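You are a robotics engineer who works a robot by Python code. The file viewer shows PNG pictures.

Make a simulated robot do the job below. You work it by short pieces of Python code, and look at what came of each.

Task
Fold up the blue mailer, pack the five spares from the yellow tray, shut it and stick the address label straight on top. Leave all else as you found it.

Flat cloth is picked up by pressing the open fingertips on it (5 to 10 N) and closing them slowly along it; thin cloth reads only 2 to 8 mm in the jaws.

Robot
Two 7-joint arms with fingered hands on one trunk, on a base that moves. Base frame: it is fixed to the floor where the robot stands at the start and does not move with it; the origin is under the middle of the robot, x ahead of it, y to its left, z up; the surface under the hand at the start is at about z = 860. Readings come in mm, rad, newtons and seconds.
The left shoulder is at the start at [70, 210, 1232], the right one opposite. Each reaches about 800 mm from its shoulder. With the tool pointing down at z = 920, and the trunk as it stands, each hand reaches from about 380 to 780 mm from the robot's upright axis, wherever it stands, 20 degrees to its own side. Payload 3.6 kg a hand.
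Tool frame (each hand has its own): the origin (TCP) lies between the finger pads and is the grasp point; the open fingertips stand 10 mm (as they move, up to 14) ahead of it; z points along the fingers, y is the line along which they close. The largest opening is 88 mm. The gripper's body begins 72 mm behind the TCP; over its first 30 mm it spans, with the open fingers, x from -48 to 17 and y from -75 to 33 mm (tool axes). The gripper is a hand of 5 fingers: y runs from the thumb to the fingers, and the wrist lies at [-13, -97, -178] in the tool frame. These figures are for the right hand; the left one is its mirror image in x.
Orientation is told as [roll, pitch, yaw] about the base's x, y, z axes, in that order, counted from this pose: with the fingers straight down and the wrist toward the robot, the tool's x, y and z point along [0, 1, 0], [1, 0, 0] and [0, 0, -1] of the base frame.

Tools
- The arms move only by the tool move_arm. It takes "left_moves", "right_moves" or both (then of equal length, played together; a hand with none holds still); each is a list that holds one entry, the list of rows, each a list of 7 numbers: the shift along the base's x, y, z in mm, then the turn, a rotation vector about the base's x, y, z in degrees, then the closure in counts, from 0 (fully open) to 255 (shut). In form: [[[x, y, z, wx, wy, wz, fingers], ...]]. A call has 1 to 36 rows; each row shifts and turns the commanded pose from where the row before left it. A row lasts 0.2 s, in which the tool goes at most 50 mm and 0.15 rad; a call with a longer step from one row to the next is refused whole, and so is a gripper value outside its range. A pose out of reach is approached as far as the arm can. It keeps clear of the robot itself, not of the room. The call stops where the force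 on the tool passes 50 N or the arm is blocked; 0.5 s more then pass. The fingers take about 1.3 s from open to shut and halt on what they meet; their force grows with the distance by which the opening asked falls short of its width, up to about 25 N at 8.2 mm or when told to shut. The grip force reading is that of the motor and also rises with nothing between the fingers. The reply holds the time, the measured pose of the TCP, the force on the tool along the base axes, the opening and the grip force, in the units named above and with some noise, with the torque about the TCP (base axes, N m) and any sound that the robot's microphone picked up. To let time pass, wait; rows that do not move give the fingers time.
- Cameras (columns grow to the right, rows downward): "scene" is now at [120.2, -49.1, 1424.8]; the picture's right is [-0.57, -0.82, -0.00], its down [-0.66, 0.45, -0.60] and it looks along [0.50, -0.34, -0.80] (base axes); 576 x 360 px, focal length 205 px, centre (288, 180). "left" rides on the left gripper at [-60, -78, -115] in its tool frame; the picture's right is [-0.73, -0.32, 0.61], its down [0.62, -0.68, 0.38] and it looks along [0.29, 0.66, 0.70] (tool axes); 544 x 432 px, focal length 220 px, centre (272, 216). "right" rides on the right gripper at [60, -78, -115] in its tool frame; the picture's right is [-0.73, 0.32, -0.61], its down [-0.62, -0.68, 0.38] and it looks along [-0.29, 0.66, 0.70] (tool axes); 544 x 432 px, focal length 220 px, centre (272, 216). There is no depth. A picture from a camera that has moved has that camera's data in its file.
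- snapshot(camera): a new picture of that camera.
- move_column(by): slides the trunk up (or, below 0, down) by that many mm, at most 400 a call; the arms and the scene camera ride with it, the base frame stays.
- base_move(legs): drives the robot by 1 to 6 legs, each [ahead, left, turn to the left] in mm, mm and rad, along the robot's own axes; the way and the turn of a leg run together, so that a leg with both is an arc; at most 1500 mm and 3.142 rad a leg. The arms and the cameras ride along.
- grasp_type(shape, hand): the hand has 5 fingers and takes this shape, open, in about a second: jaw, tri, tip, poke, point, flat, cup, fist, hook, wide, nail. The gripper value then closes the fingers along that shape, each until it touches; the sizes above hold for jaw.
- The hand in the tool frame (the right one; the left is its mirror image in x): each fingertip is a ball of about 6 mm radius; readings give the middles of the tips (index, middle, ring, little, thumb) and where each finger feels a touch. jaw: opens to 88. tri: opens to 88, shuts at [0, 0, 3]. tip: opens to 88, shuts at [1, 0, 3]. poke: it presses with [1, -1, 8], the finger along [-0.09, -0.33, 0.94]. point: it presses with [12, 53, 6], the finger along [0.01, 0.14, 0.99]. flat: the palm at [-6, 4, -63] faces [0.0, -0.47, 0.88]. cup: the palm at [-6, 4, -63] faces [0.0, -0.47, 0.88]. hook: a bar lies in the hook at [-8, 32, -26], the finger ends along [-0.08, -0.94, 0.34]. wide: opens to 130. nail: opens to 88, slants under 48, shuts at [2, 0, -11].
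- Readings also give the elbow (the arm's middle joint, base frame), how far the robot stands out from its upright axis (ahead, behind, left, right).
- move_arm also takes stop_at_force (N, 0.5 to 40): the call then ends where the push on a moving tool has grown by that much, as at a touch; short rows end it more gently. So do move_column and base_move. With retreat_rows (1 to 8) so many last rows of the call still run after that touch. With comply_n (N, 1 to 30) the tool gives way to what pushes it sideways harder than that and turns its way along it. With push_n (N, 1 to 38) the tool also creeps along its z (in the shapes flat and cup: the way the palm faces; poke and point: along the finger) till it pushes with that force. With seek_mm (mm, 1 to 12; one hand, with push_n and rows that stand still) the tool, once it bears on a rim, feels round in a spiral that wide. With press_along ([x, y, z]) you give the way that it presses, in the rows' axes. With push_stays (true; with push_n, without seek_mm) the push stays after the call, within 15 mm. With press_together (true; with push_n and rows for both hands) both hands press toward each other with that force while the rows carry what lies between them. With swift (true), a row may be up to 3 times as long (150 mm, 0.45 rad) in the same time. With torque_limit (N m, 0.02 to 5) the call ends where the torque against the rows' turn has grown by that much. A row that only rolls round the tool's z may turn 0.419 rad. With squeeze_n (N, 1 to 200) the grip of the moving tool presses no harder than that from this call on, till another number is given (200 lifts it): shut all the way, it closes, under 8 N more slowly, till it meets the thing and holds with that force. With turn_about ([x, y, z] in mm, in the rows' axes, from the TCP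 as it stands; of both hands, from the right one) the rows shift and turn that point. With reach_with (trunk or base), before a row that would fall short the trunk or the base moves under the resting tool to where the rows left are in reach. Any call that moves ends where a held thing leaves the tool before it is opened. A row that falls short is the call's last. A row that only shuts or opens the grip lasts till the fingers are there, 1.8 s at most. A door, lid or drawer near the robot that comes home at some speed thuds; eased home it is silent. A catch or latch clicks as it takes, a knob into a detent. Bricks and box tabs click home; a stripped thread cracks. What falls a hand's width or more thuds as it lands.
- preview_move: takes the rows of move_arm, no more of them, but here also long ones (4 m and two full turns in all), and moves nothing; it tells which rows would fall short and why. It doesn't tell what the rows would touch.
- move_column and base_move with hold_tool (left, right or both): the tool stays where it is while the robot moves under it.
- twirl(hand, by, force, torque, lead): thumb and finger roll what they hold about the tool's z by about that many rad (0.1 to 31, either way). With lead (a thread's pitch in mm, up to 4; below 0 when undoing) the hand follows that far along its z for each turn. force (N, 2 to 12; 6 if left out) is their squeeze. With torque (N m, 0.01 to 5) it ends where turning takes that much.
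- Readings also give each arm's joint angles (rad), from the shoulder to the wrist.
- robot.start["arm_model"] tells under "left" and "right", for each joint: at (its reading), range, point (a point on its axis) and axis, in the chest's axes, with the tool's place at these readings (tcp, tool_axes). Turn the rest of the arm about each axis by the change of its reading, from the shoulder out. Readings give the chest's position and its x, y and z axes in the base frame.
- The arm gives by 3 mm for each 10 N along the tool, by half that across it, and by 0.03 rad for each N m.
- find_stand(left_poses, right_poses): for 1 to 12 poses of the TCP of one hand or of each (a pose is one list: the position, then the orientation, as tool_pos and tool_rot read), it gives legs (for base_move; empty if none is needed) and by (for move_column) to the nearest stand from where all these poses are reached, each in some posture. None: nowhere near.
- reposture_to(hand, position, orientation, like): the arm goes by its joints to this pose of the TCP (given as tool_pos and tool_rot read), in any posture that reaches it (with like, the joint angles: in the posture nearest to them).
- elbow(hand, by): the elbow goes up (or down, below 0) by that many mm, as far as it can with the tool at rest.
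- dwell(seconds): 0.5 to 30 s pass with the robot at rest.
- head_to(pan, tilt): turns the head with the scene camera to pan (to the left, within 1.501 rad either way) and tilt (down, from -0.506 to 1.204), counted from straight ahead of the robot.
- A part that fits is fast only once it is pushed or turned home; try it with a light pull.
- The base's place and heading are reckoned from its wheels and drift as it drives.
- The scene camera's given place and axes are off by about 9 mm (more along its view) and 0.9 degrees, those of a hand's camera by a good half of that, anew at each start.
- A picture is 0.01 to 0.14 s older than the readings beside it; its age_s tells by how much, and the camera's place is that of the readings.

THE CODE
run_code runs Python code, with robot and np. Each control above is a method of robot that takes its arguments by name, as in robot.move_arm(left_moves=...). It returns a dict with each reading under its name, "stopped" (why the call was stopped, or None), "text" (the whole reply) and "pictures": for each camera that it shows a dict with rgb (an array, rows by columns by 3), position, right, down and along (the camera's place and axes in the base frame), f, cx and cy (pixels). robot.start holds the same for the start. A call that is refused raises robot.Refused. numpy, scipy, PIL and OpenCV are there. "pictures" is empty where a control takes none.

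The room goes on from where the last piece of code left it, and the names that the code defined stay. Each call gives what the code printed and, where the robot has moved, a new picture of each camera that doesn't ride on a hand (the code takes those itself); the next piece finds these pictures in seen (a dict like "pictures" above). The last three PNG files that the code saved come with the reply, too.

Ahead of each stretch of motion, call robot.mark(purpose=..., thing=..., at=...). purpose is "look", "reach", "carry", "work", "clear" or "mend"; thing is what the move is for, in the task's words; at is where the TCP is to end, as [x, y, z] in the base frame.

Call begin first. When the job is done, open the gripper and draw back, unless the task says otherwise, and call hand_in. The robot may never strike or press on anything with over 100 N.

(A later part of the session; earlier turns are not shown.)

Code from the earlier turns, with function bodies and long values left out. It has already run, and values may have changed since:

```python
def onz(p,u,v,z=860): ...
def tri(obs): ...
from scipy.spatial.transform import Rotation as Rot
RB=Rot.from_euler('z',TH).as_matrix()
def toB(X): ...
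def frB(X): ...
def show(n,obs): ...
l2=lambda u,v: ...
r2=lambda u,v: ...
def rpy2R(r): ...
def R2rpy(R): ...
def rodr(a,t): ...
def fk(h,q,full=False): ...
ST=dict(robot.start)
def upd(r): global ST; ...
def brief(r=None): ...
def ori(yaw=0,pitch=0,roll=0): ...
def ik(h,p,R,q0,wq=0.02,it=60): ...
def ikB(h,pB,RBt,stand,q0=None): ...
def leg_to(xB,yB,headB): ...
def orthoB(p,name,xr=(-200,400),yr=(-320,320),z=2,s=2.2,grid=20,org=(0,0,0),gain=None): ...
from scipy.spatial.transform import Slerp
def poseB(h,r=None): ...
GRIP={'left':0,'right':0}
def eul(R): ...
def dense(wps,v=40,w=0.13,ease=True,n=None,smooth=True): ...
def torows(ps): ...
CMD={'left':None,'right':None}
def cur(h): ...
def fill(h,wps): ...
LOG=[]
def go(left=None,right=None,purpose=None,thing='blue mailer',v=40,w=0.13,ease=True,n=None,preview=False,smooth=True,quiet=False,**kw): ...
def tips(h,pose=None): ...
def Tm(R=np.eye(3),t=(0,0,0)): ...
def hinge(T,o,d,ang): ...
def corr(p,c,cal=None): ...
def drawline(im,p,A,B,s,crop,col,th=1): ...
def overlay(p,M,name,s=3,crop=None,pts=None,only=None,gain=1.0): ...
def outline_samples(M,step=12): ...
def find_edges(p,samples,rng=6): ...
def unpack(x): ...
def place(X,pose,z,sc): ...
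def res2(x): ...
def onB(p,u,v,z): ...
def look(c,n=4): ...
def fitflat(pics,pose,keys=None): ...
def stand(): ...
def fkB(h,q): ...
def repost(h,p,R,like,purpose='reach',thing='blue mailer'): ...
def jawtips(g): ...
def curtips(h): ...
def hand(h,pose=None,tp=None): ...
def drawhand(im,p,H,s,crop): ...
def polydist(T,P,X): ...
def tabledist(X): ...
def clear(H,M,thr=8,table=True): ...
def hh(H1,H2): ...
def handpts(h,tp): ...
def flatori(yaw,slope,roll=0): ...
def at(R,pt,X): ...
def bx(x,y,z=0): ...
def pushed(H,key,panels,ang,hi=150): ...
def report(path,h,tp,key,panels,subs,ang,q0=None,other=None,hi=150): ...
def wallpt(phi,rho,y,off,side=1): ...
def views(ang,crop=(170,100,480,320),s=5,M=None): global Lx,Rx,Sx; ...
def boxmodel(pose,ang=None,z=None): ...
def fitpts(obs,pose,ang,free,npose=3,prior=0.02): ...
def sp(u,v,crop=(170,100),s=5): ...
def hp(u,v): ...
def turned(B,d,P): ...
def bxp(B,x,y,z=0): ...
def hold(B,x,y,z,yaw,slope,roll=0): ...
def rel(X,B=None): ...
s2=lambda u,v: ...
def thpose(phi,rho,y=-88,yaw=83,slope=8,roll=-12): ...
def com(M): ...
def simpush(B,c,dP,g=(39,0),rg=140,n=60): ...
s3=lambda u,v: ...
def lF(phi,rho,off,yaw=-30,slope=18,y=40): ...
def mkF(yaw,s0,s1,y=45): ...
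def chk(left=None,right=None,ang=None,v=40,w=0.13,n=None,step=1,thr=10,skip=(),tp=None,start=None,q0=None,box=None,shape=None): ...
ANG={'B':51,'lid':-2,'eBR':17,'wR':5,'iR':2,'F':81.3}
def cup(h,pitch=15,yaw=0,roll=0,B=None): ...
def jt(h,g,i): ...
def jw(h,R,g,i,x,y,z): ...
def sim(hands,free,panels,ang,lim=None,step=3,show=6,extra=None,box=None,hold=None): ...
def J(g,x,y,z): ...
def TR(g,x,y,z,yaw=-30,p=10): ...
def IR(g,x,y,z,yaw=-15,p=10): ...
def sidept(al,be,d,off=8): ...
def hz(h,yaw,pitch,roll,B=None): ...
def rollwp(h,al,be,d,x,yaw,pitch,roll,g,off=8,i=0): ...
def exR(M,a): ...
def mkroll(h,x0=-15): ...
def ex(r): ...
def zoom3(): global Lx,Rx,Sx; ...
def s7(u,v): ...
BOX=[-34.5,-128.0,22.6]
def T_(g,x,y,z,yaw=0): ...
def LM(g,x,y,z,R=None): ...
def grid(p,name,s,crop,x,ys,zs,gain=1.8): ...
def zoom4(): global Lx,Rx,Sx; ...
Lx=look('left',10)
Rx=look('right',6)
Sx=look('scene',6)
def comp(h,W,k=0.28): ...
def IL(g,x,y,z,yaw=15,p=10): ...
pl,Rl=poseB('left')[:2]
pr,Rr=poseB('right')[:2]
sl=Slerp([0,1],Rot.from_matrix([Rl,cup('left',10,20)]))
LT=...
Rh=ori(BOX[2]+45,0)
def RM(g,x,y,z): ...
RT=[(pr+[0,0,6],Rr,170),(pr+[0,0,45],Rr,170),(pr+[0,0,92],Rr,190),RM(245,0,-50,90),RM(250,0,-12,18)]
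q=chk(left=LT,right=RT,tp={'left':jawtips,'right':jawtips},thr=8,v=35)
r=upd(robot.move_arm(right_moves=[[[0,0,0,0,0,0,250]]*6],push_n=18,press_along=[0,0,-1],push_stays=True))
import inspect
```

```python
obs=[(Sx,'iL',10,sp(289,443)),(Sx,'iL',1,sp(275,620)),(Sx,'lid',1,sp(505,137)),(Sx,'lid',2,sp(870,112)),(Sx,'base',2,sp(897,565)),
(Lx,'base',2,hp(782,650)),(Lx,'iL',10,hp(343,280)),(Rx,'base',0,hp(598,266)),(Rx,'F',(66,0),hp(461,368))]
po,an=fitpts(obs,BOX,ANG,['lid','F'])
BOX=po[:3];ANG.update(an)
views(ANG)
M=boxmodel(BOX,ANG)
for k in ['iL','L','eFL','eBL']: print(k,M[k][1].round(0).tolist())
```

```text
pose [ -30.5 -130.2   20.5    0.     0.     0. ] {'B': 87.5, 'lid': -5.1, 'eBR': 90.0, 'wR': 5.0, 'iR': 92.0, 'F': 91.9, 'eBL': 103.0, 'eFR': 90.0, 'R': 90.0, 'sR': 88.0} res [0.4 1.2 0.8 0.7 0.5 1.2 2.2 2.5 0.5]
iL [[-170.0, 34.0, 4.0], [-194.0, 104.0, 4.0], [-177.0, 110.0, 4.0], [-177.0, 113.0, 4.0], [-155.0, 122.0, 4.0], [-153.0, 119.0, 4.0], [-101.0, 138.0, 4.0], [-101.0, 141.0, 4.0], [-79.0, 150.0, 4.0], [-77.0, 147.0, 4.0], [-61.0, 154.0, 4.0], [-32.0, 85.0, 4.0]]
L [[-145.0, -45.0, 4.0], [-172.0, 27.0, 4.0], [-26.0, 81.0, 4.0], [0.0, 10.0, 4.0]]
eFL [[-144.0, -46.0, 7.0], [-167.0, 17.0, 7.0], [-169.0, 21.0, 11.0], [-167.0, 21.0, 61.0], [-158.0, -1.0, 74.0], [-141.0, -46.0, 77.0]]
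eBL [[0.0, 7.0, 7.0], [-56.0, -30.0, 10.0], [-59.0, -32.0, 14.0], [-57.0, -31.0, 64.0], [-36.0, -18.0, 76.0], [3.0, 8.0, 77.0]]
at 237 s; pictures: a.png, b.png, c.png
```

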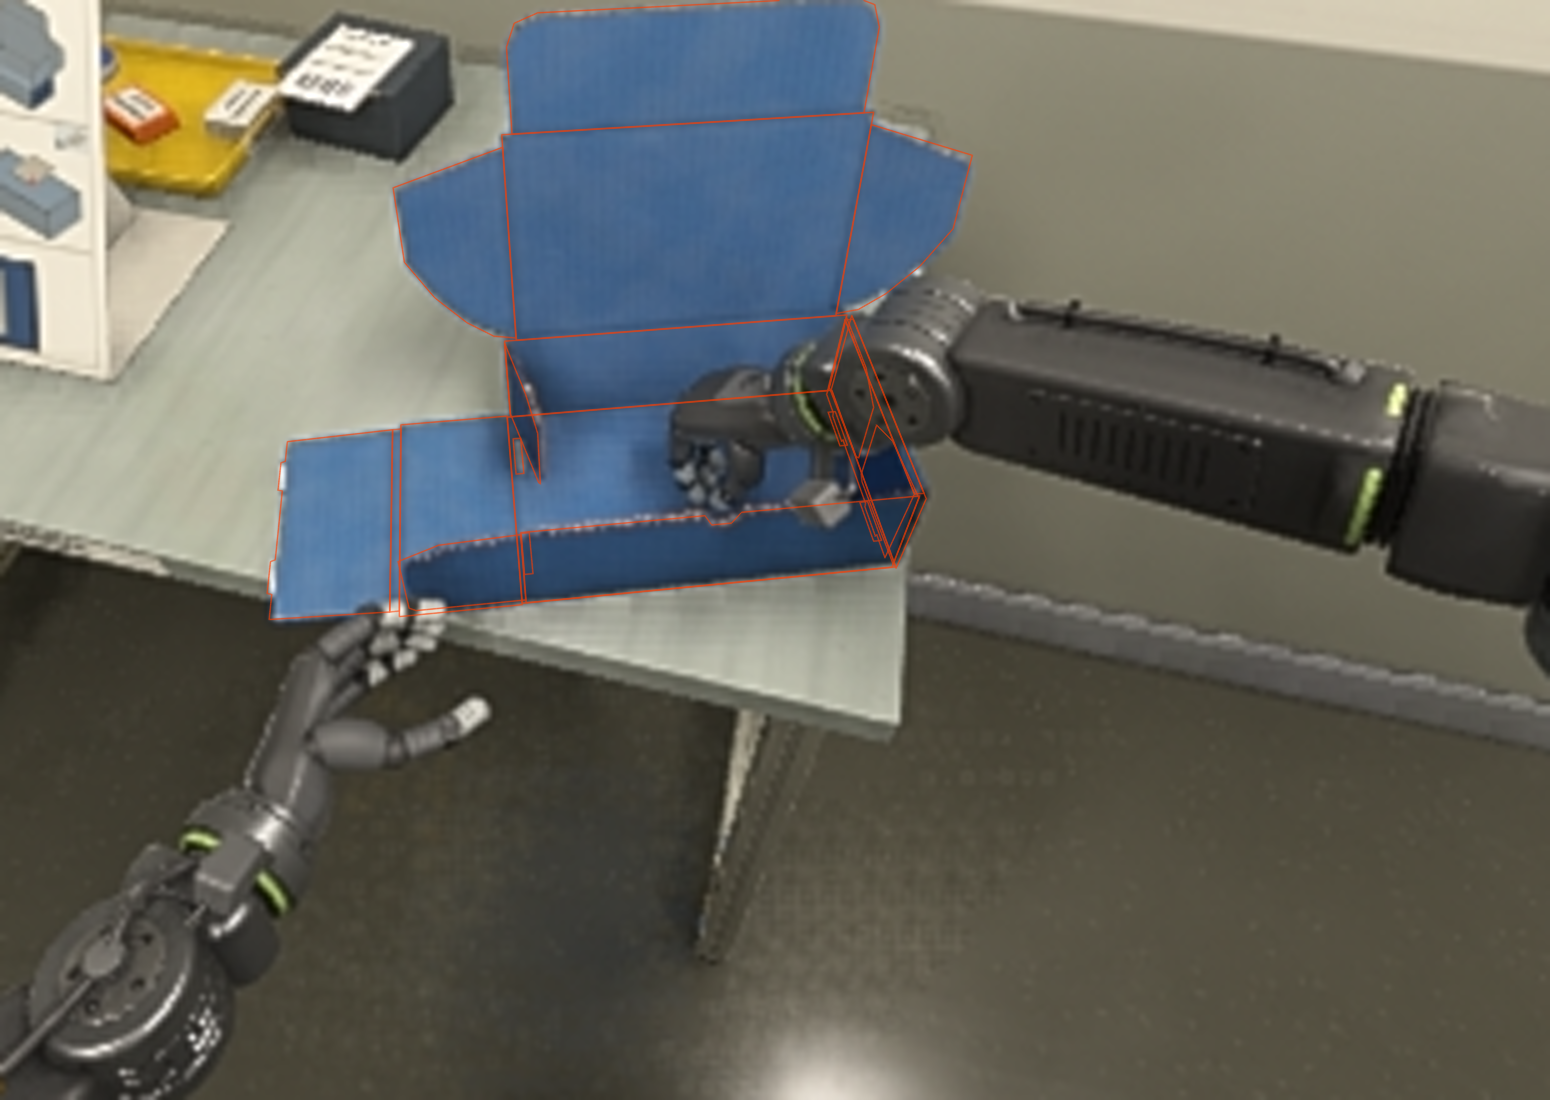

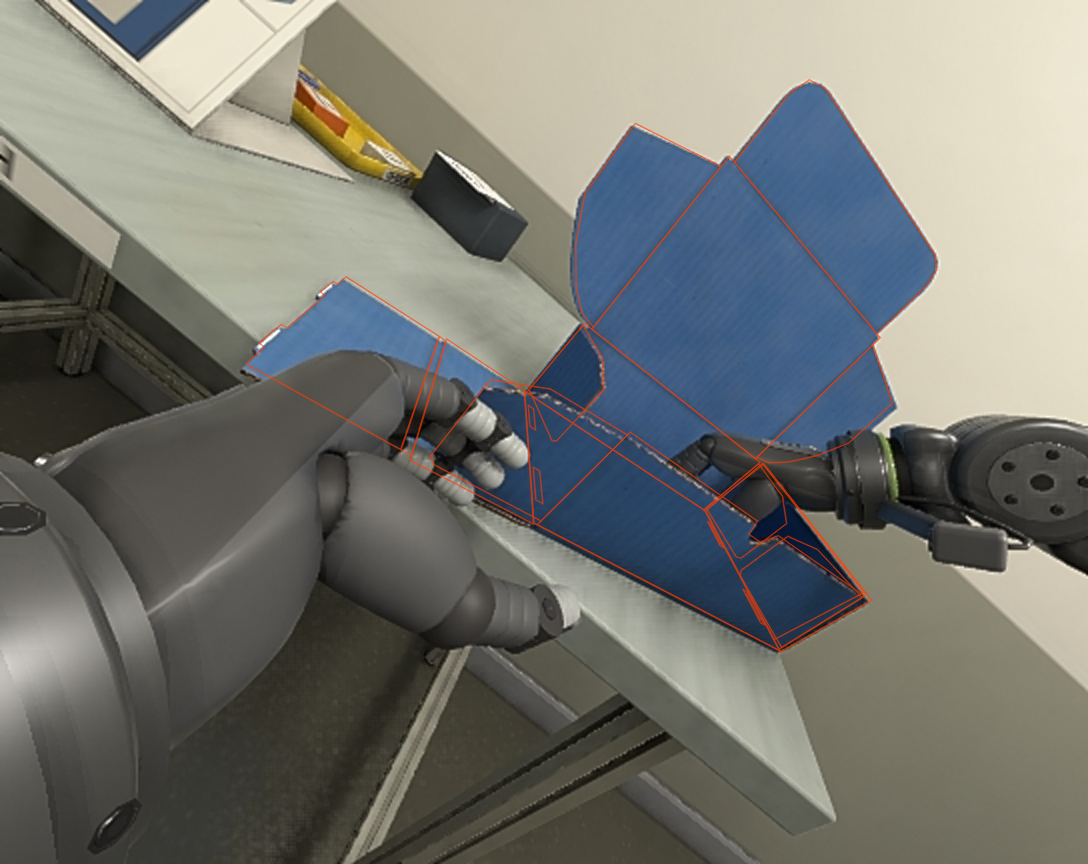

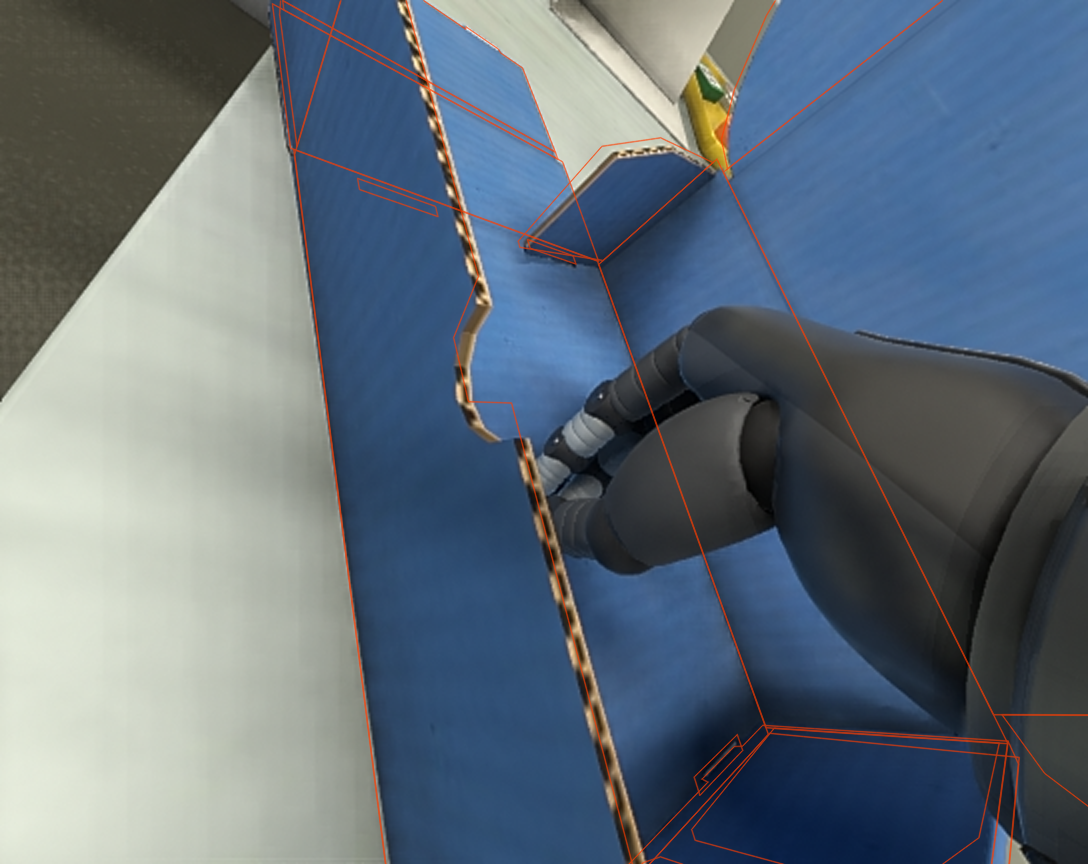

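```python
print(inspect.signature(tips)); print(np.array([rel(t) for t in tips('left')]).round(0))
We=[IL(100,-46,160,57,20),IL(75,-25,127,58,15),IL(105,-27,99,57,12),IL(178,-44,78,55,10)]
chk(left=We,tp={'left':jawtips},skip=('eFL',),thr=10,v=20)
sim({'left':(We,jawtips)},['eFL'],['eFL'],{**ANG,'eFL':0},step=1)
_=go(left=We,preview=True,v=20)
```

```text
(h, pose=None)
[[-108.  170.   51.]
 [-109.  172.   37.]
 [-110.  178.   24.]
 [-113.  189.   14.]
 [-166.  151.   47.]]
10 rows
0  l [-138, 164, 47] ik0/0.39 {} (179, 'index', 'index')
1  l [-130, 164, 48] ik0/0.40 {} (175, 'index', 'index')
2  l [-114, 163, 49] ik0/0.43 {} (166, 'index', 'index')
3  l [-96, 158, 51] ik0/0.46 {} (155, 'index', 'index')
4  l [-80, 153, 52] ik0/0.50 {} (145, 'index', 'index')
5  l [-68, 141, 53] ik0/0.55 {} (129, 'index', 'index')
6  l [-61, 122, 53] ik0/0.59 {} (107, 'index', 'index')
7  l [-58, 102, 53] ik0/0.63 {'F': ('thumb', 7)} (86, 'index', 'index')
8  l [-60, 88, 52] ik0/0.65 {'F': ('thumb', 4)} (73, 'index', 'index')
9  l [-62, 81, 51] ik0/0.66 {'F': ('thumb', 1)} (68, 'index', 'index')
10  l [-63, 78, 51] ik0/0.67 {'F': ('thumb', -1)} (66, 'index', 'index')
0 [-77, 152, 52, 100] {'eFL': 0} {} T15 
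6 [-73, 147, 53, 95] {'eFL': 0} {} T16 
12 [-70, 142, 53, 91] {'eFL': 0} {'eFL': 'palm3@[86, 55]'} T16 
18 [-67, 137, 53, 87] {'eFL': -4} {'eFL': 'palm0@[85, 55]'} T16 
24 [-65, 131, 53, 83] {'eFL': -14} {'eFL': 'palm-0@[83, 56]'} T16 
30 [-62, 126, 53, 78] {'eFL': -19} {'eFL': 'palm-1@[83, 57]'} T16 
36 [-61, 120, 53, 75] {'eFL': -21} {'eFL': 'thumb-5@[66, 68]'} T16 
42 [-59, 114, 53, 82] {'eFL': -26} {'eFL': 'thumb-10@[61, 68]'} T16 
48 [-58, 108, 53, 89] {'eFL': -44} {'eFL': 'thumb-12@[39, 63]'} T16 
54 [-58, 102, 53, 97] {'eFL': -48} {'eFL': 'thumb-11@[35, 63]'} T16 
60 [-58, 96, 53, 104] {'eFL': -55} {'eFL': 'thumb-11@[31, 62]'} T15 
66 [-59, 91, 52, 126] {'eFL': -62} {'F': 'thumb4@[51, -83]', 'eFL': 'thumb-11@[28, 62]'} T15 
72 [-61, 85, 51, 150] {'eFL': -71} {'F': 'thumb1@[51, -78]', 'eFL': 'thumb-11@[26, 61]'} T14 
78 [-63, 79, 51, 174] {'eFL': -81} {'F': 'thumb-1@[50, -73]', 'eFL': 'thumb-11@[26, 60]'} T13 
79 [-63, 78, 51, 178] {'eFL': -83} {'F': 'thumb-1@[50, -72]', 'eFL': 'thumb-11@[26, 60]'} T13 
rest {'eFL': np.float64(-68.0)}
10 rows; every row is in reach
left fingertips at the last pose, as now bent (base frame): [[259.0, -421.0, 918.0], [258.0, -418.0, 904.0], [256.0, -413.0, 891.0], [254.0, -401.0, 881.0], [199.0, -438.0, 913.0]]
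at 237 s; pictures: scene
```

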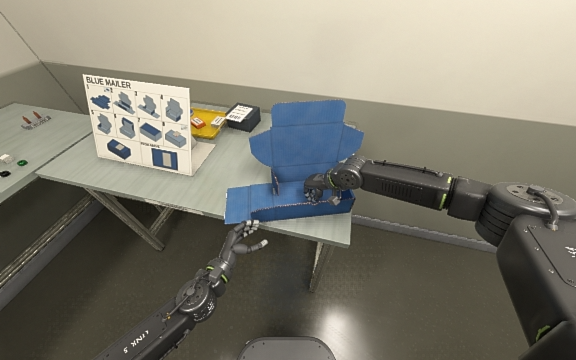

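```python
cur=(*poseB('left')[:2],GRIP['left'])
We=[IL(105,-80,166,56,20),IL(100,-46,160,57,20),IL(75,-25,127,58,15),IL(105,-27,99,57,12),IL(178,-44,78,55,10)]
sim({'left':([cur]+We,jawtips)},['eFL'],['eFL'],{**ANG,'eFL':0})
print(np.array([rel(t) for t in tips('right')]).round(0))
```

```text
0 [-138, 164, 47, 110] {'eFL': 0} {} T33 
6 [-120, 160, 50, 106] {'eFL': 0} {'eFL': 'middle3@[68, 43]'} T23 
12 [-103, 157, 52, 103] {'eFL': 13} {'eFL': 'middle-0@[65, 45]'} T15 
18 [-84, 154, 52, 101] {'eFL': 35} {'eFL': 'index-0@[48, 58]'} T15 
24 [-71, 146, 53, 93] {'eFL': 54} {'eFL': 'index-0@[51, 59]'} T16 
30 [-63, 128, 53, 80] {'eFL': 79} {'eFL': 'index-0@[49, 59]'} T16 
36 [-59, 110, 53, 87] {'eFL': 102} {'eFL': 'index-0@[50, 59]'} T16 
42 [-59, 93, 52, 118] {'eFL': 125} {'eFL': 'index-0@[50, 58]'} T15 
47 [-63, 78, 51, 178] {'eFL': 151} {'F': 'thumb-1@[50, -72]', 'eFL': 'index-0@[50, 56]'} T13 
rest {'eFL': np.float64(89.0)}
[[-14.  -2.   6.]
 [ -2. -14.   5.]
 [  8. -22.   9.]
 [ 19. -29.  19.]
 [-20. -16.   7.]]
at 237 s; pictures: none, as the robot has not moved
```

```python
We=[IL(105,-80,166,56,20),IL(100,-46,160,57,20),IL(75,-25,127,58,15),IL(105,-27,99,57,12),IL(182,-47,77,55,10)]
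r=go(left=We,purpose='work',thing='blue mailer',v=16)
print(np.array([rel(t) for t in tips('left')]).round(0))
views({**ANG,'eFL':155})
```

```text
Traceback (most recent call last):
  File "code120", line 2, in <module>
    r=go(left=We,purpose='work',thing='blue mailer',v=16)
  File "code12", line 42, in go
    W={h:fill(h,x) for h,x in(('left',left),('right',right)) if x is not None}
         ~~~~^^^^^
  File "code12", line 35, in fill
    out=[cur(h)]
         ~~~^^^
TypeError: 'tuple' object is not callable
at 237 s; pictures: none, as the robot has not moved
```

```python
import linecache,re
def cur(h):
    if CMD[h] is not None: return (CMD[h][0].copy(),CMD[h][1].copy(),GRIP[h])
    p,R=poseB(h);return (p,R,GRIP[h])
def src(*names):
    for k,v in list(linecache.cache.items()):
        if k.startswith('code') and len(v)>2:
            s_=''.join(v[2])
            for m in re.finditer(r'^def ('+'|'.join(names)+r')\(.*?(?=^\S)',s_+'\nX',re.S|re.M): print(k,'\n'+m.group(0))
We=[IL(105,-80,166,56,20),IL(100,-46,160,57,20),IL(75,-25,127,58,15),IL(105,-27,99,57,12),IL(182,-47,77,55,10)]
r=go(left=We,purpose='work',thing='blue mailer',v=16)
print(np.array([rel(t) for t in tips('left')]).round(0))
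views({**ANG,'eFL':155})
```

```text
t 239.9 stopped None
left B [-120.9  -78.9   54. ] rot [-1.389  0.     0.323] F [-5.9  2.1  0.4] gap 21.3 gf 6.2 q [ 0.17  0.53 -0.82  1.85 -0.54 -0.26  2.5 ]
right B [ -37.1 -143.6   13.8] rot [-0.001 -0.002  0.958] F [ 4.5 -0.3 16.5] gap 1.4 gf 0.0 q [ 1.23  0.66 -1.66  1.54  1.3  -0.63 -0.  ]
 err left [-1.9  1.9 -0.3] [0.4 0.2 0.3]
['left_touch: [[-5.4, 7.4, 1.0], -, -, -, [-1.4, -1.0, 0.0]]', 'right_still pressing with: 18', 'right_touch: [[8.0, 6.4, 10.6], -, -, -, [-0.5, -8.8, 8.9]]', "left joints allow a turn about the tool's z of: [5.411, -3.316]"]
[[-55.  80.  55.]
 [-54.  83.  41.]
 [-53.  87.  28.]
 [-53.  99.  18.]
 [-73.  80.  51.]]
at 240 s; pictures: scene, a.png, b.png, c.png
```

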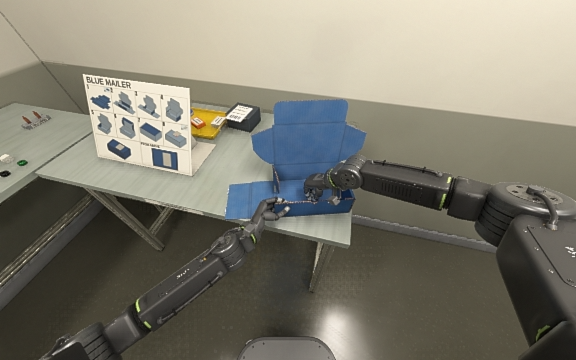

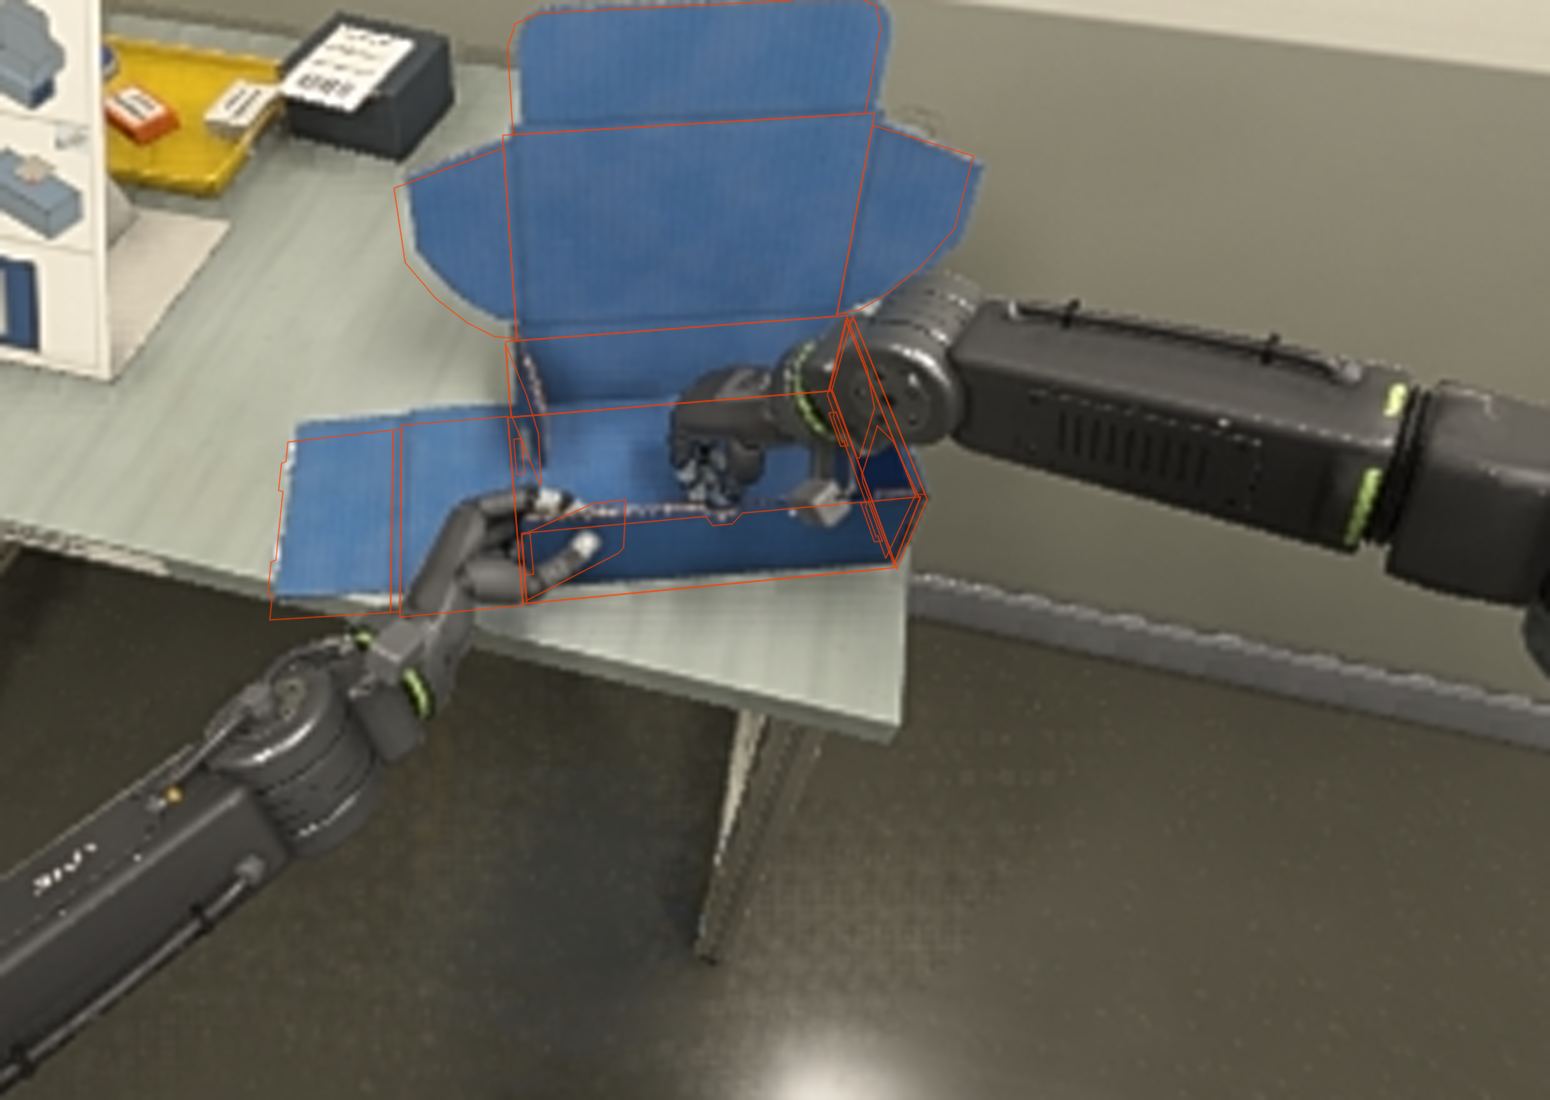

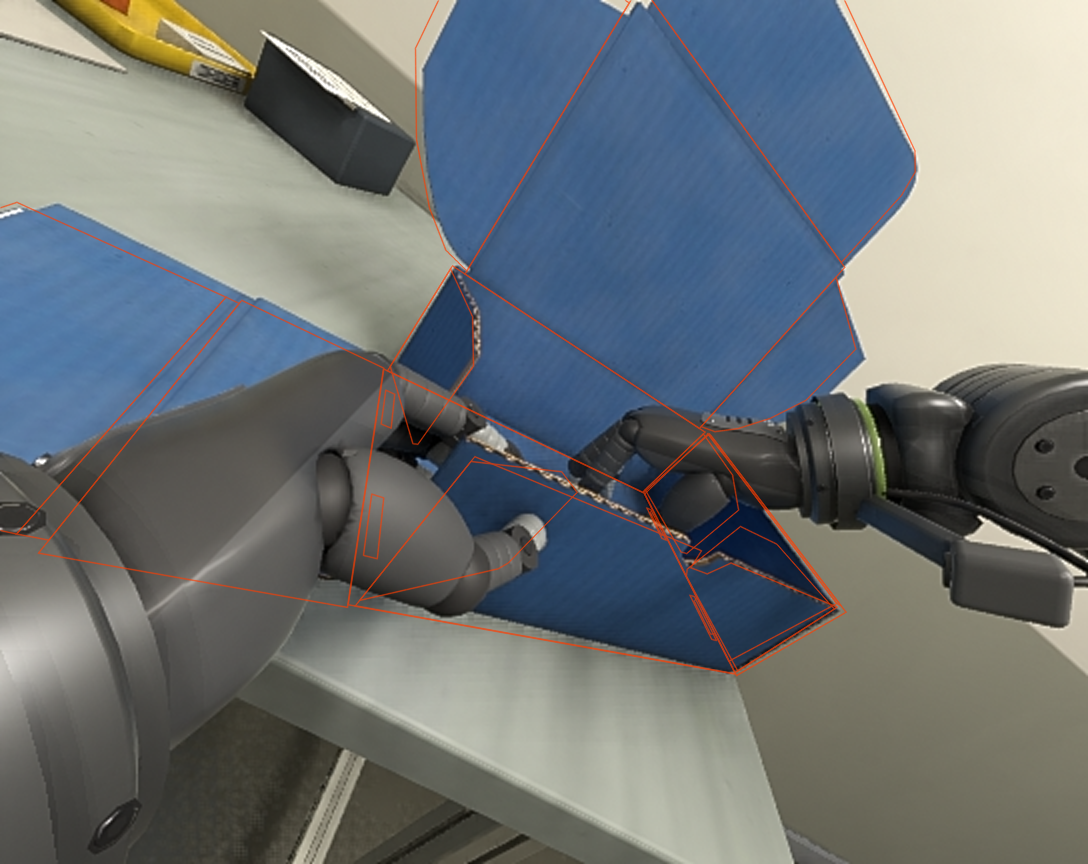

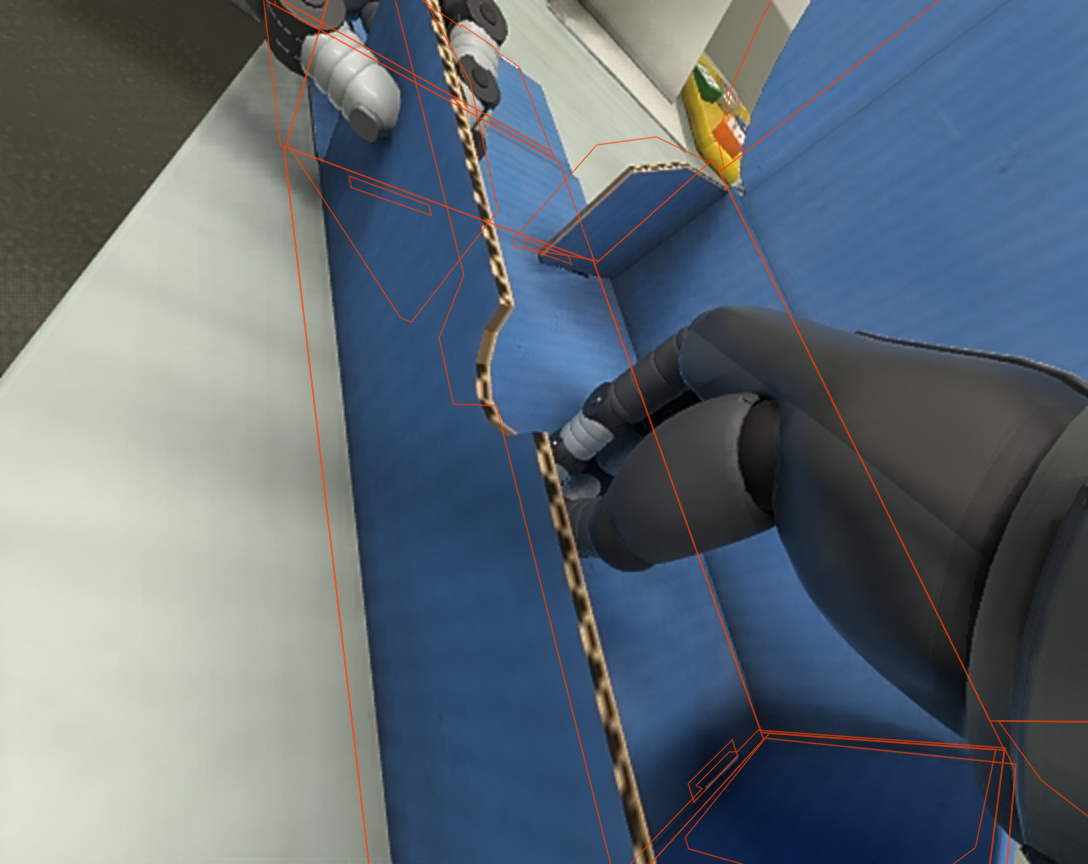

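```python
obs=[(Sx,'iL',10,sp(297,424)),(Sx,'iL',1,sp(277,596)),(Sx,'lid',1,sp(515,128)),(Sx,'lid',2,sp(880,112)),(Sx,'base',2,sp(897,567)),
(Lx,'base',2,hp(736,672)),(Lx,'iL',10,hp(57,204)),(Rx,'base',0,hp(611,278)),(Rx,'F',(66,0),hp(483,368))]
po,an=fitpts(obs,BOX,ANG,['lid','F'])
BOX=po[:3];ANG.update(an)
print(np.array([rel(t) for t in tips('left')]).round(0));print(np.array([rel(t) for t in tips('right')]).round(0))
def rotw(h,c,deg,d=(0,0,0),g=None):
    p,R,g0=cur(h);Z=Rot.from_euler('z',deg,degrees=True).as_matrix();c=np.array([c[0],c[1],0.])
    return (Z@(p-c)+c+np.array(d,float),Z@R,g0 if g is None else g)
cl=tips('right')[[0,1,4]].mean(0);print(cl)
def boxrot(B,c,deg,d=(0,0)):
    a=np.radians(deg);Z=np.array([[np.cos(a),-np.sin(a)],[np.sin(a),np.cos(a)]]);p=Z@(np.array(B[:2])-c[:2])+c[:2]+np.array(d);return [float(p[0]),float(p[1]),B[2]+deg]
B2=boxrot(BOX,cl,11);print(B2,boxmodel(B2,ANG)['iL'][1][[0,1,10]].round(0),boxmodel(B2,ANG)['base'][1].round(0))
```

```text
pose [ -24.6 -130.1   18.2    0.     0.     0. ] {'B': 87.5, 'lid': -4.7, 'eBR': 90.0, 'wR': 5.0, 'iR': 92.0, 'F': 93.3, 'eBL': 103.0, 'eFR': 90.0, 'R': 90.0, 'sR': 88.0} res [0.1 1.2 0.7 0.9 0.5 1.1 1.6 3.1 0.6]
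[[-64.  79.  55.]
 [-62.  82.  41.]
 [-62.  86.  28.]
 [-63.  99.  18.]
 [-81.  79.  51.]]
[[-17.  -1.   7.]
 [ -5. -10.   7.]
 [  6. -19.  10.]
 [ 18. -26.  21.]
 [-20. -15.   8.]]
[ -34.83998179 -142.53017362   10.80530749]
[-27.207933560419068, -128.37756158870766, 29.22934718176969] [[-191.   12.    4.]
 [-224.   78.    4.]
 [-100.  147.    4.]] [[ -19.   14.    4.]
 [  99. -196.    4.]
 [ -35. -271.    4.]
 [-153.  -61.    4.]]
at 240 s; pictures: none, as the robot has not moved
```

```python
BOXo=list(BOX);BOX=B2
A={**ANG,'eFL':100,'F':91}
stL=rotw('left',cl,11);stR=rotw('right',cl,11)
def IH(g,x,y,z,yaw,p,ro): return jw('left',hz('left',yaw,p,ro),g,0,x,y,z)
Wb=[IL(125,-47,86,55,10),IL(110,-42,115,56,12),IL(120,-55,165,56,18),IH(160,-95,225,45,30,6,3),IH(195,-102,258,0,38,0,8),IH(200,-80,260,-19,40,0,8),IH(200,-52,256,-20,40,0,8)]
q=chk(left=Wb,start={'left':stL,'right':stR},ang=A,tp={'left':jawtips},thr=14,v=25)
Wr=mkroll('left',-15)
Wr[0]=rollwp('left',0,0,54,-52,40,0,8,200,20);Wr[1]=rollwp('left',8,10,53,-50,40,0,12,185);Wr[2]=rollwp('left',25,22,51,-38,37,4,30,140);Wr[3]=rollwp('left',55,30,50,-22,33,15,52,65);Wr[4]=rollwp('left',86,44,49,-13,27,31,74,0)
q2=chk(left=Wr[1:],start={'left':Wr[0],'right':stR},ang=A,tp={'left':jawtips},thr=14,v=25,skip=('L','sL','iL'),q0=q)
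print(q,q2)
BOX=BOXo
```

```text
14 rows
0  l [-75, 79, 50] ik0/0.53 {'base': ('little', 11), 'F': ('palm', 9), 'eFL': ('index', -8), 'L': ('little', 13), 'table': ('little', 13)} (71, 'index', 'index')
1  l [-75, 79, 50] ik0/0.53 {'base': ('little', 11), 'F': ('palm', 10), 'eFL': ('middle', -8), 'L': ('little', 13), 'table': ('little', 13)} (70, 'index', 'index')
2  l [-75, 83, 50] ik0/0.56 {'base': ('little', 12), 'F': ('palm', 14), 'eFL': ('middle', -8), 'L': ('little', 13), 'table': ('little', 14)} (71, 'index', 'index')
3  l [-73, 101, 51] ik0/0.56 {'base': ('little', 13), 'eFL': ('index', -6), 'L': ('little', 13)} (86, 'index', 'index')
4  l [-74, 126, 52] ik0/0.51 {'eFL': ('index', 10), 'L': ('little', 13)} (111, 'index', 'index')
5  l [-80, 150, 52] ik0/0.46 {'L': ('little', 13)} (137, 'index', 'index')
6  l [-89, 172, 51] ik0/0.42 {'L': ('little', 12), 'sL': ('little', 12), 'iL': ('little', 13)} (163, 'index', 'index')
7  l [-104, 193, 47] ik0/0.40 {'iL': ('little', 14)} (190, 'index', 'index')
8  l [-114, 213, 41] ik0/0.39 {} (213, 'index', 'index')
9  l [-117, 229, 29] ik0/0.48 {} (227, 'thumb', 'index')
10  l [-118, 243, 6] ik0/0.61 {} (240, 'thumb', 'index')
11  l [-112, 253, -13] ik0/0.59 {} (249, 'thumb', 'index')
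12  l [-91, 253, -26] ik0/0.61 {'iL': ('index', 11)} (242, 'thumb', 'index')
13  l [-74, 251, -27] ik0/0.63 {'iL': ('index', 9)} (235, 'thumb', 'index')
14  l [-65, 249, -27] ik0/0.65 {'iL': ('index', 9)} (230, 'thumb', 'index')
24 rows
0  l [-65, 249, -27] ik0/0.65 {} (231, 'thumb', 'index')
1  l [-65, 249, -17] ik0/0.65 {} (228, 'thumb', 'index')
2  l [-65, 248, 1] ik0/0.66 {} (223, 'thumb', 'index')
3  l [-64, 244, 21] ik0/0.67 {} (216, 'thumb', 'index')
4  l [-60, 237, 36] ik0/0.68 {} (207, 'thumb', 'index')
5  l [-56, 227, 49] ik0/0.66 {} (197, 'thumb', 'index')
6  l [-53, 216, 62] ik0/0.63 {} (187, 'thumb', 'index')
7  l [-49, 201, 75] ik0/0.60 {} (175, 'thumb', 'index')
8  l [-46, 186, 84] ik0/0.58 {} (162, 'thumb', 'index')
9  l [-43, 171, 86] ik0/0.58 {} (151, 'thumb', 'index')
10  l [-41, 155, 86] ik0/0.58 {} (136, 'index', 'index')
11  l [-38, 139, 85] ik0/0.59 {} (116, 'index', 'index')
12  l [-35, 125, 84] ik0/0.60 {'eFL': ('thumb', 12)} (99, 'index', 'index')
13  l [-32, 116, 83] ik0/0.61 {'eFL': ('thumb', 10)} (86, 'index', 'index')
14  l [-28, 110, 76] ik0/0.66 {'eFL': ('thumb', 10)} (73, 'index', 'index')
15  l [-24, 106, 69] ik0/0.72 {'eFL': ('thumb', 12)} (61, 'index', 'index')
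16  l [-21, 104, 65] ik0/0.75 {} (54, 'index', 'index')
17  l [-18, 103, 61] ik0/0.78 {} (49, 'index', 'index')
18  l [-16, 102, 57] ik0/0.80 {} (46, 'index', 'index')
19  l [-14, 102, 53] ik0/0.69 {'eFL': ('thumb', 14)} (48, 'index', 'index')
20  l [-14, 103, 49] ik0/0.58 {'eFL': ('thumb', 13)} (49, 'middle', 'index')
21  l [-12, 105, 45] ik0/0.49 {'eFL': ('thumb', 13), 'eBL': ('little', 12)} (50, 'middle', 'index')
22  l [-11, 109, 41] ik0/0.46 {'eFL': ('middle', 11), 'eBL': ('ring', 6)} (52, 'middle', 'index')
23  l [-10, 112, 38] ik0/0.43 {'eFL': ('middle', 2), 'eBL': ('ring', -2)} (54, 'middle', 'index')
24  l [-10, 114, 36] ik0/0.41 {'eFL': ('index', -2), 'eBL': ('ring', -6)} (56, 'middle', 'index')
{'left': array([-0.28007871,  0.37202535, -0.54078623,  1.6272219 ,  1.15412593,
        0.74731763,  0.56606028])} {'left': array([ 1.56896416,  0.49120042, -2.07139588,  1.51624713, -1.16545738,
        0.47523137,  2.57514168])}
at 240 s; pictures: none, as the robot has not moved
```

```python
Lw=[rotw('left',cl,a) for a in (3.7,7.3,11)];Rw=[rotw('right',cl,a) for a in (3.7,7.3,11)]
BOX=list(B2)
Wb1=[IL(125,-47,86,55,10),IL(110,-42,115,56,12),IL(120,-55,165,56,18),IH(160,-95,225,45,30,6,3)]
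r=go(left=Lw,right=Rw,purpose='work',thing='blue mailer',n=5,quiet=True)
r1=dict(ST)
r=go(left=Wb1,purpose='reach',thing='blue mailer',v=28)
print(r1['left_contact_force'],r1['right_contact_force'],r1['time_s'])
ANG.update(eFL=100,F=91)
views(ANG)
```

```text
t 243.2 stopped None
left B [-235.8    2.5   41.4] rot [-1.461 -0.058  0.812] F [-0.1  0.2  0. ] gap 31.3 gf 0.1 q [-0.64 -0.12 -0.08  2.08 -1.16  0.15  2.46]
right B [ -37.  -144.5   11.2] rot [ 0.001 -0.007  0.981] F [ 0.  -0.6  0.3] gap 2.7 gf 0.1 q [ 1.23  0.66 -1.65  1.54  1.33 -0.63 -0.04]
 err left [-1.9 -2.  -1.6] [ 0.4  0.1 -0.1]
["left joints allow a turn about the tool's z of: [0.0, -2.443]"]
[0.6, 0.5, 0.3] [1.0, -0.1, 4.0] 240.8
at 243 s; pictures: scene, a.png, b.png, c.png
```

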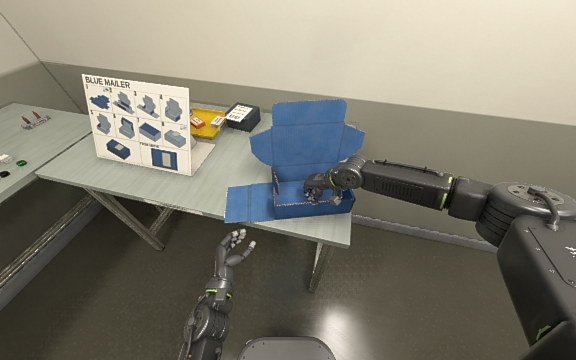

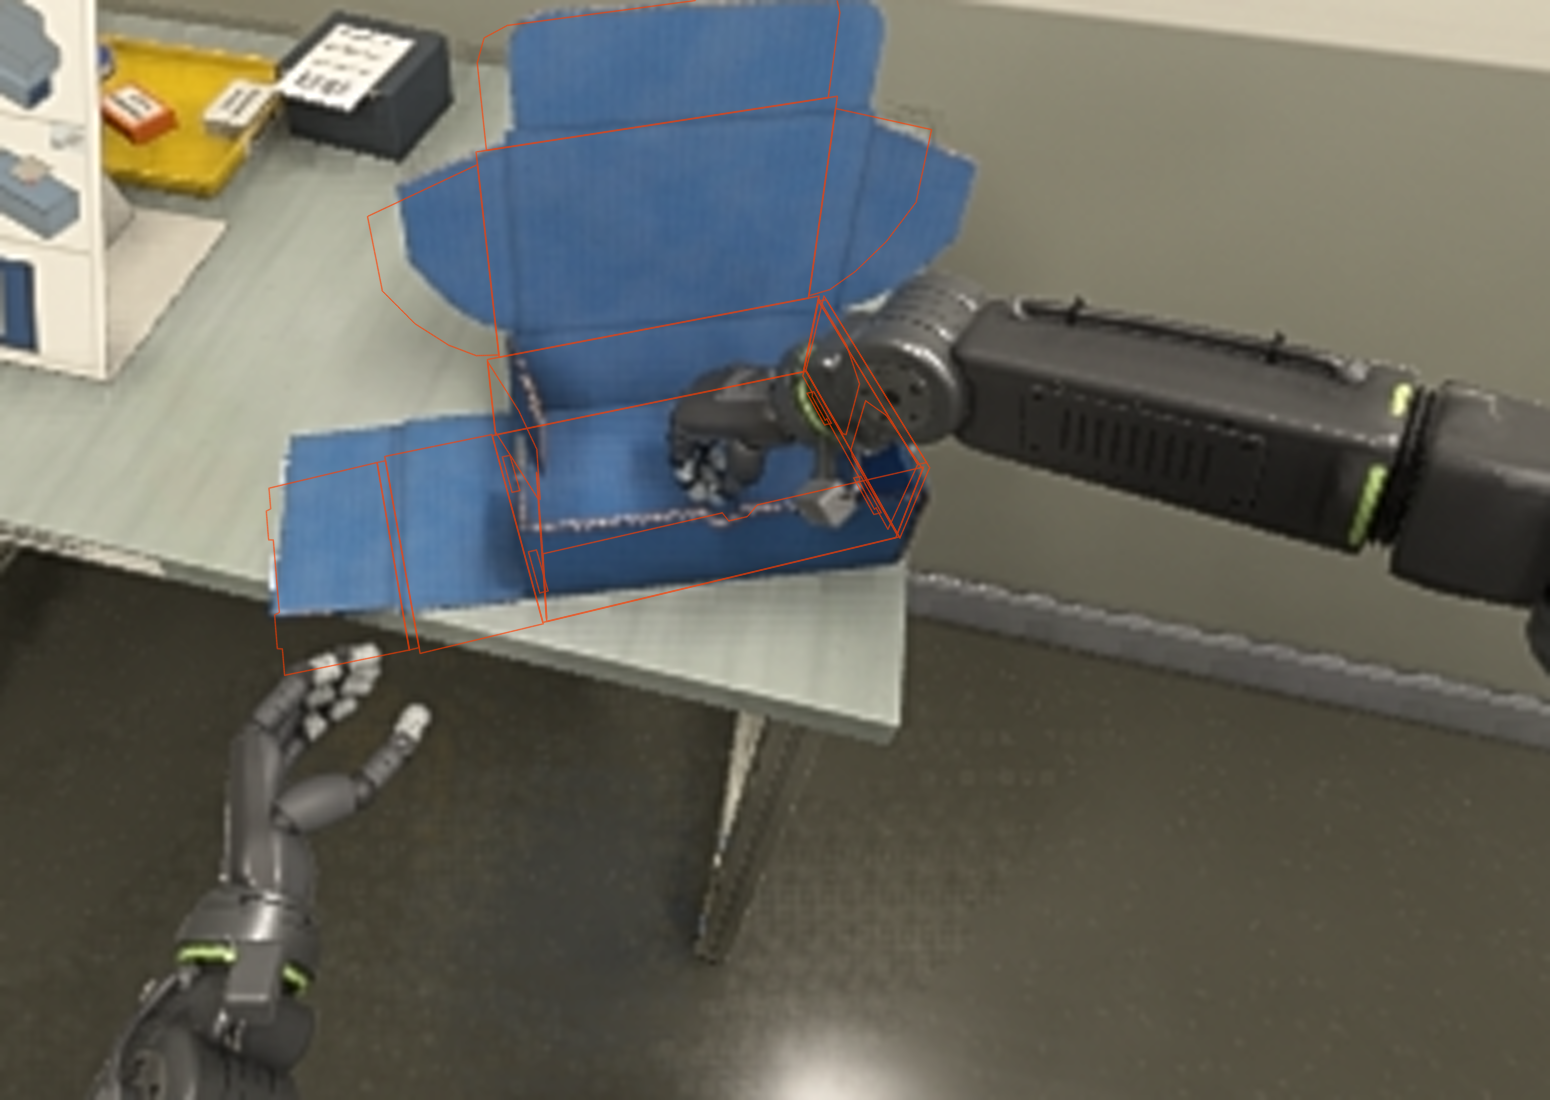

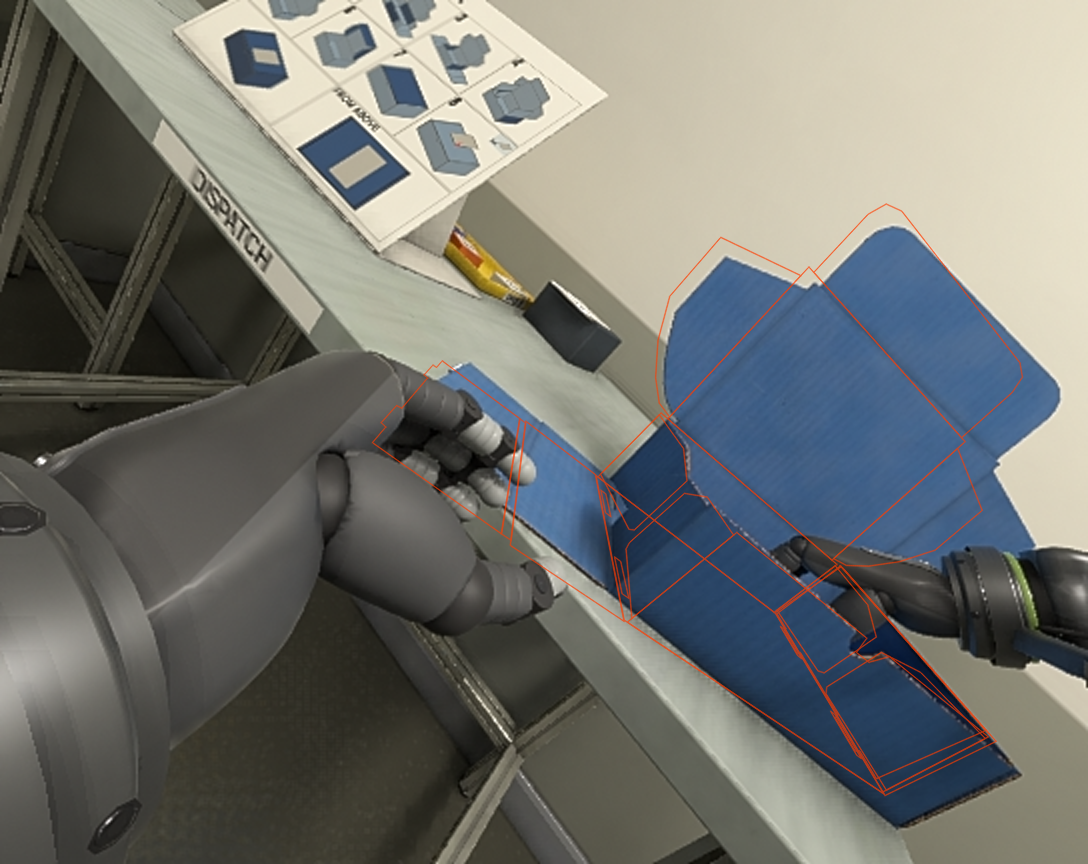

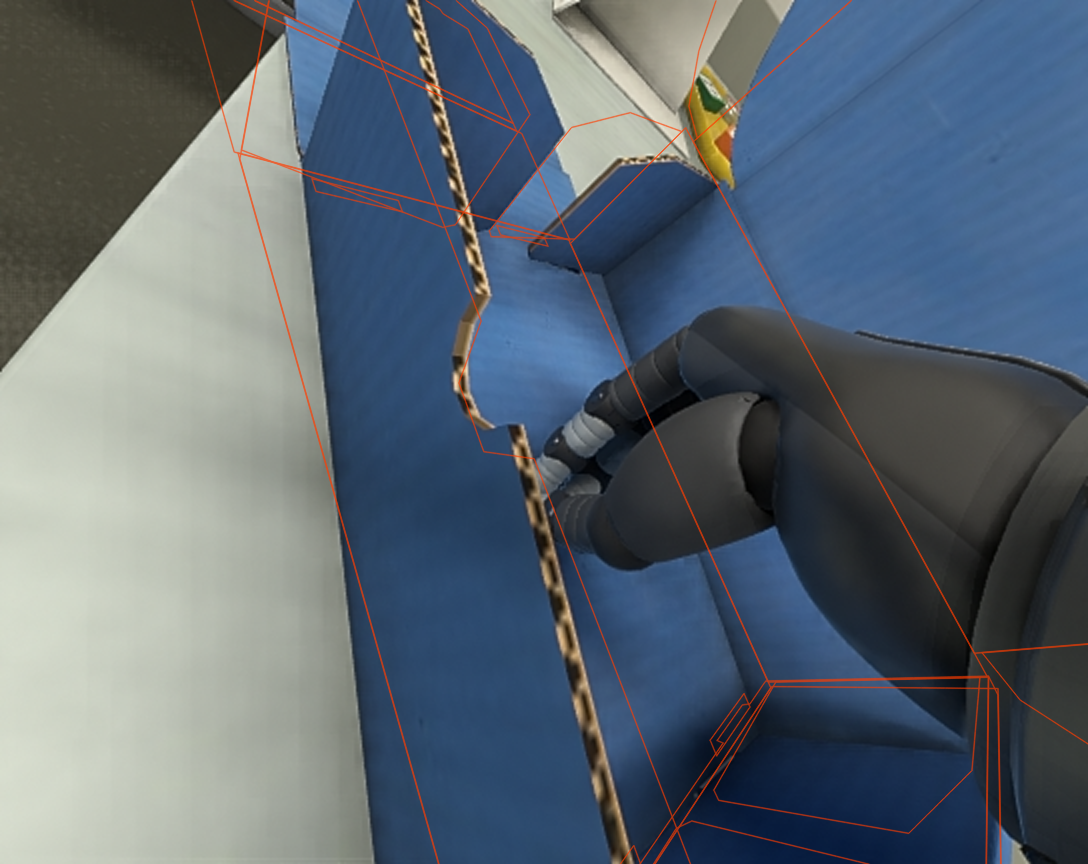

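```python
print(LOG[-2]['stopped']);ex(LOG[-2]);print(LOG[-2]['left_finger_gap'],LOG[-2]['left_grasp_force'])
obs=[(Sx,'iL',10,sp(292,436)),(Sx,'iL',1,sp(272,613)),(Sx,'lid',1,sp(507,131)),(Sx,'lid',2,sp(876,109)),(Sx,'base',2,sp(899,563)),
(Lx,'base',2,hp(900,827)),(Lx,'iL',10,hp(471,363)),(Rx,'base',0,hp(604,274)),(Rx,'base',3,hp(301,163)),(Rx,'F',(66,0),hp(459,362)),(Rx,'eFL',2,hp(492,229)),(Rx,'eBL',2,hp(531,251))]
po,an=fitpts(obs,BOXo,ANG,['lid','F','eFL','eBL'])
BOX=po[:3];ANG.update(an)
views(ANG);print(boxmodel(BOX,ANG)['iL'][1][[0,1,10]].round(0))
```

```text
stopped in row 3 (left hand): the held thing left the tool; the commanded pose is now the measured one
['left_touch: [-, [8.8, 13.4, 5.2], -, -, -]', 'right_touch: [[9.3, 9.3, 11.1], -, -, -, [6.5, -14.1, 10.4]]', "left joints allow a turn about the tool's z of: [5.411, -3.316]", "right joints allow a turn about the tool's z of: [2.618, -1.222]", 'stopped in row 3 (left hand): the held thing left the tool; the commanded pose is now the measured one']
26.2 0.0
pose [ -26.2 -131.9   19.3    0.     0.     0. ] {'B': 87.5, 'lid': -5.7, 'eBR': 90.0, 'wR': 5.0, 'iR': 92.0, 'F': 91.8, 'eBL': 103.9, 'eFR': 90.0, 'R': 90.0, 'sR': 88.0, 'eFL': 93.7} res [0.9 1.1 0.8 1.  0.8 1.9 1.5 1.  4.9 1.  1.  2.9]
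[[-163.   35.    4.]
 [-184.  106.    4.]
 [ -51.  152.    4.]]
at 243 s; pictures: a.png, b.png, c.png
```

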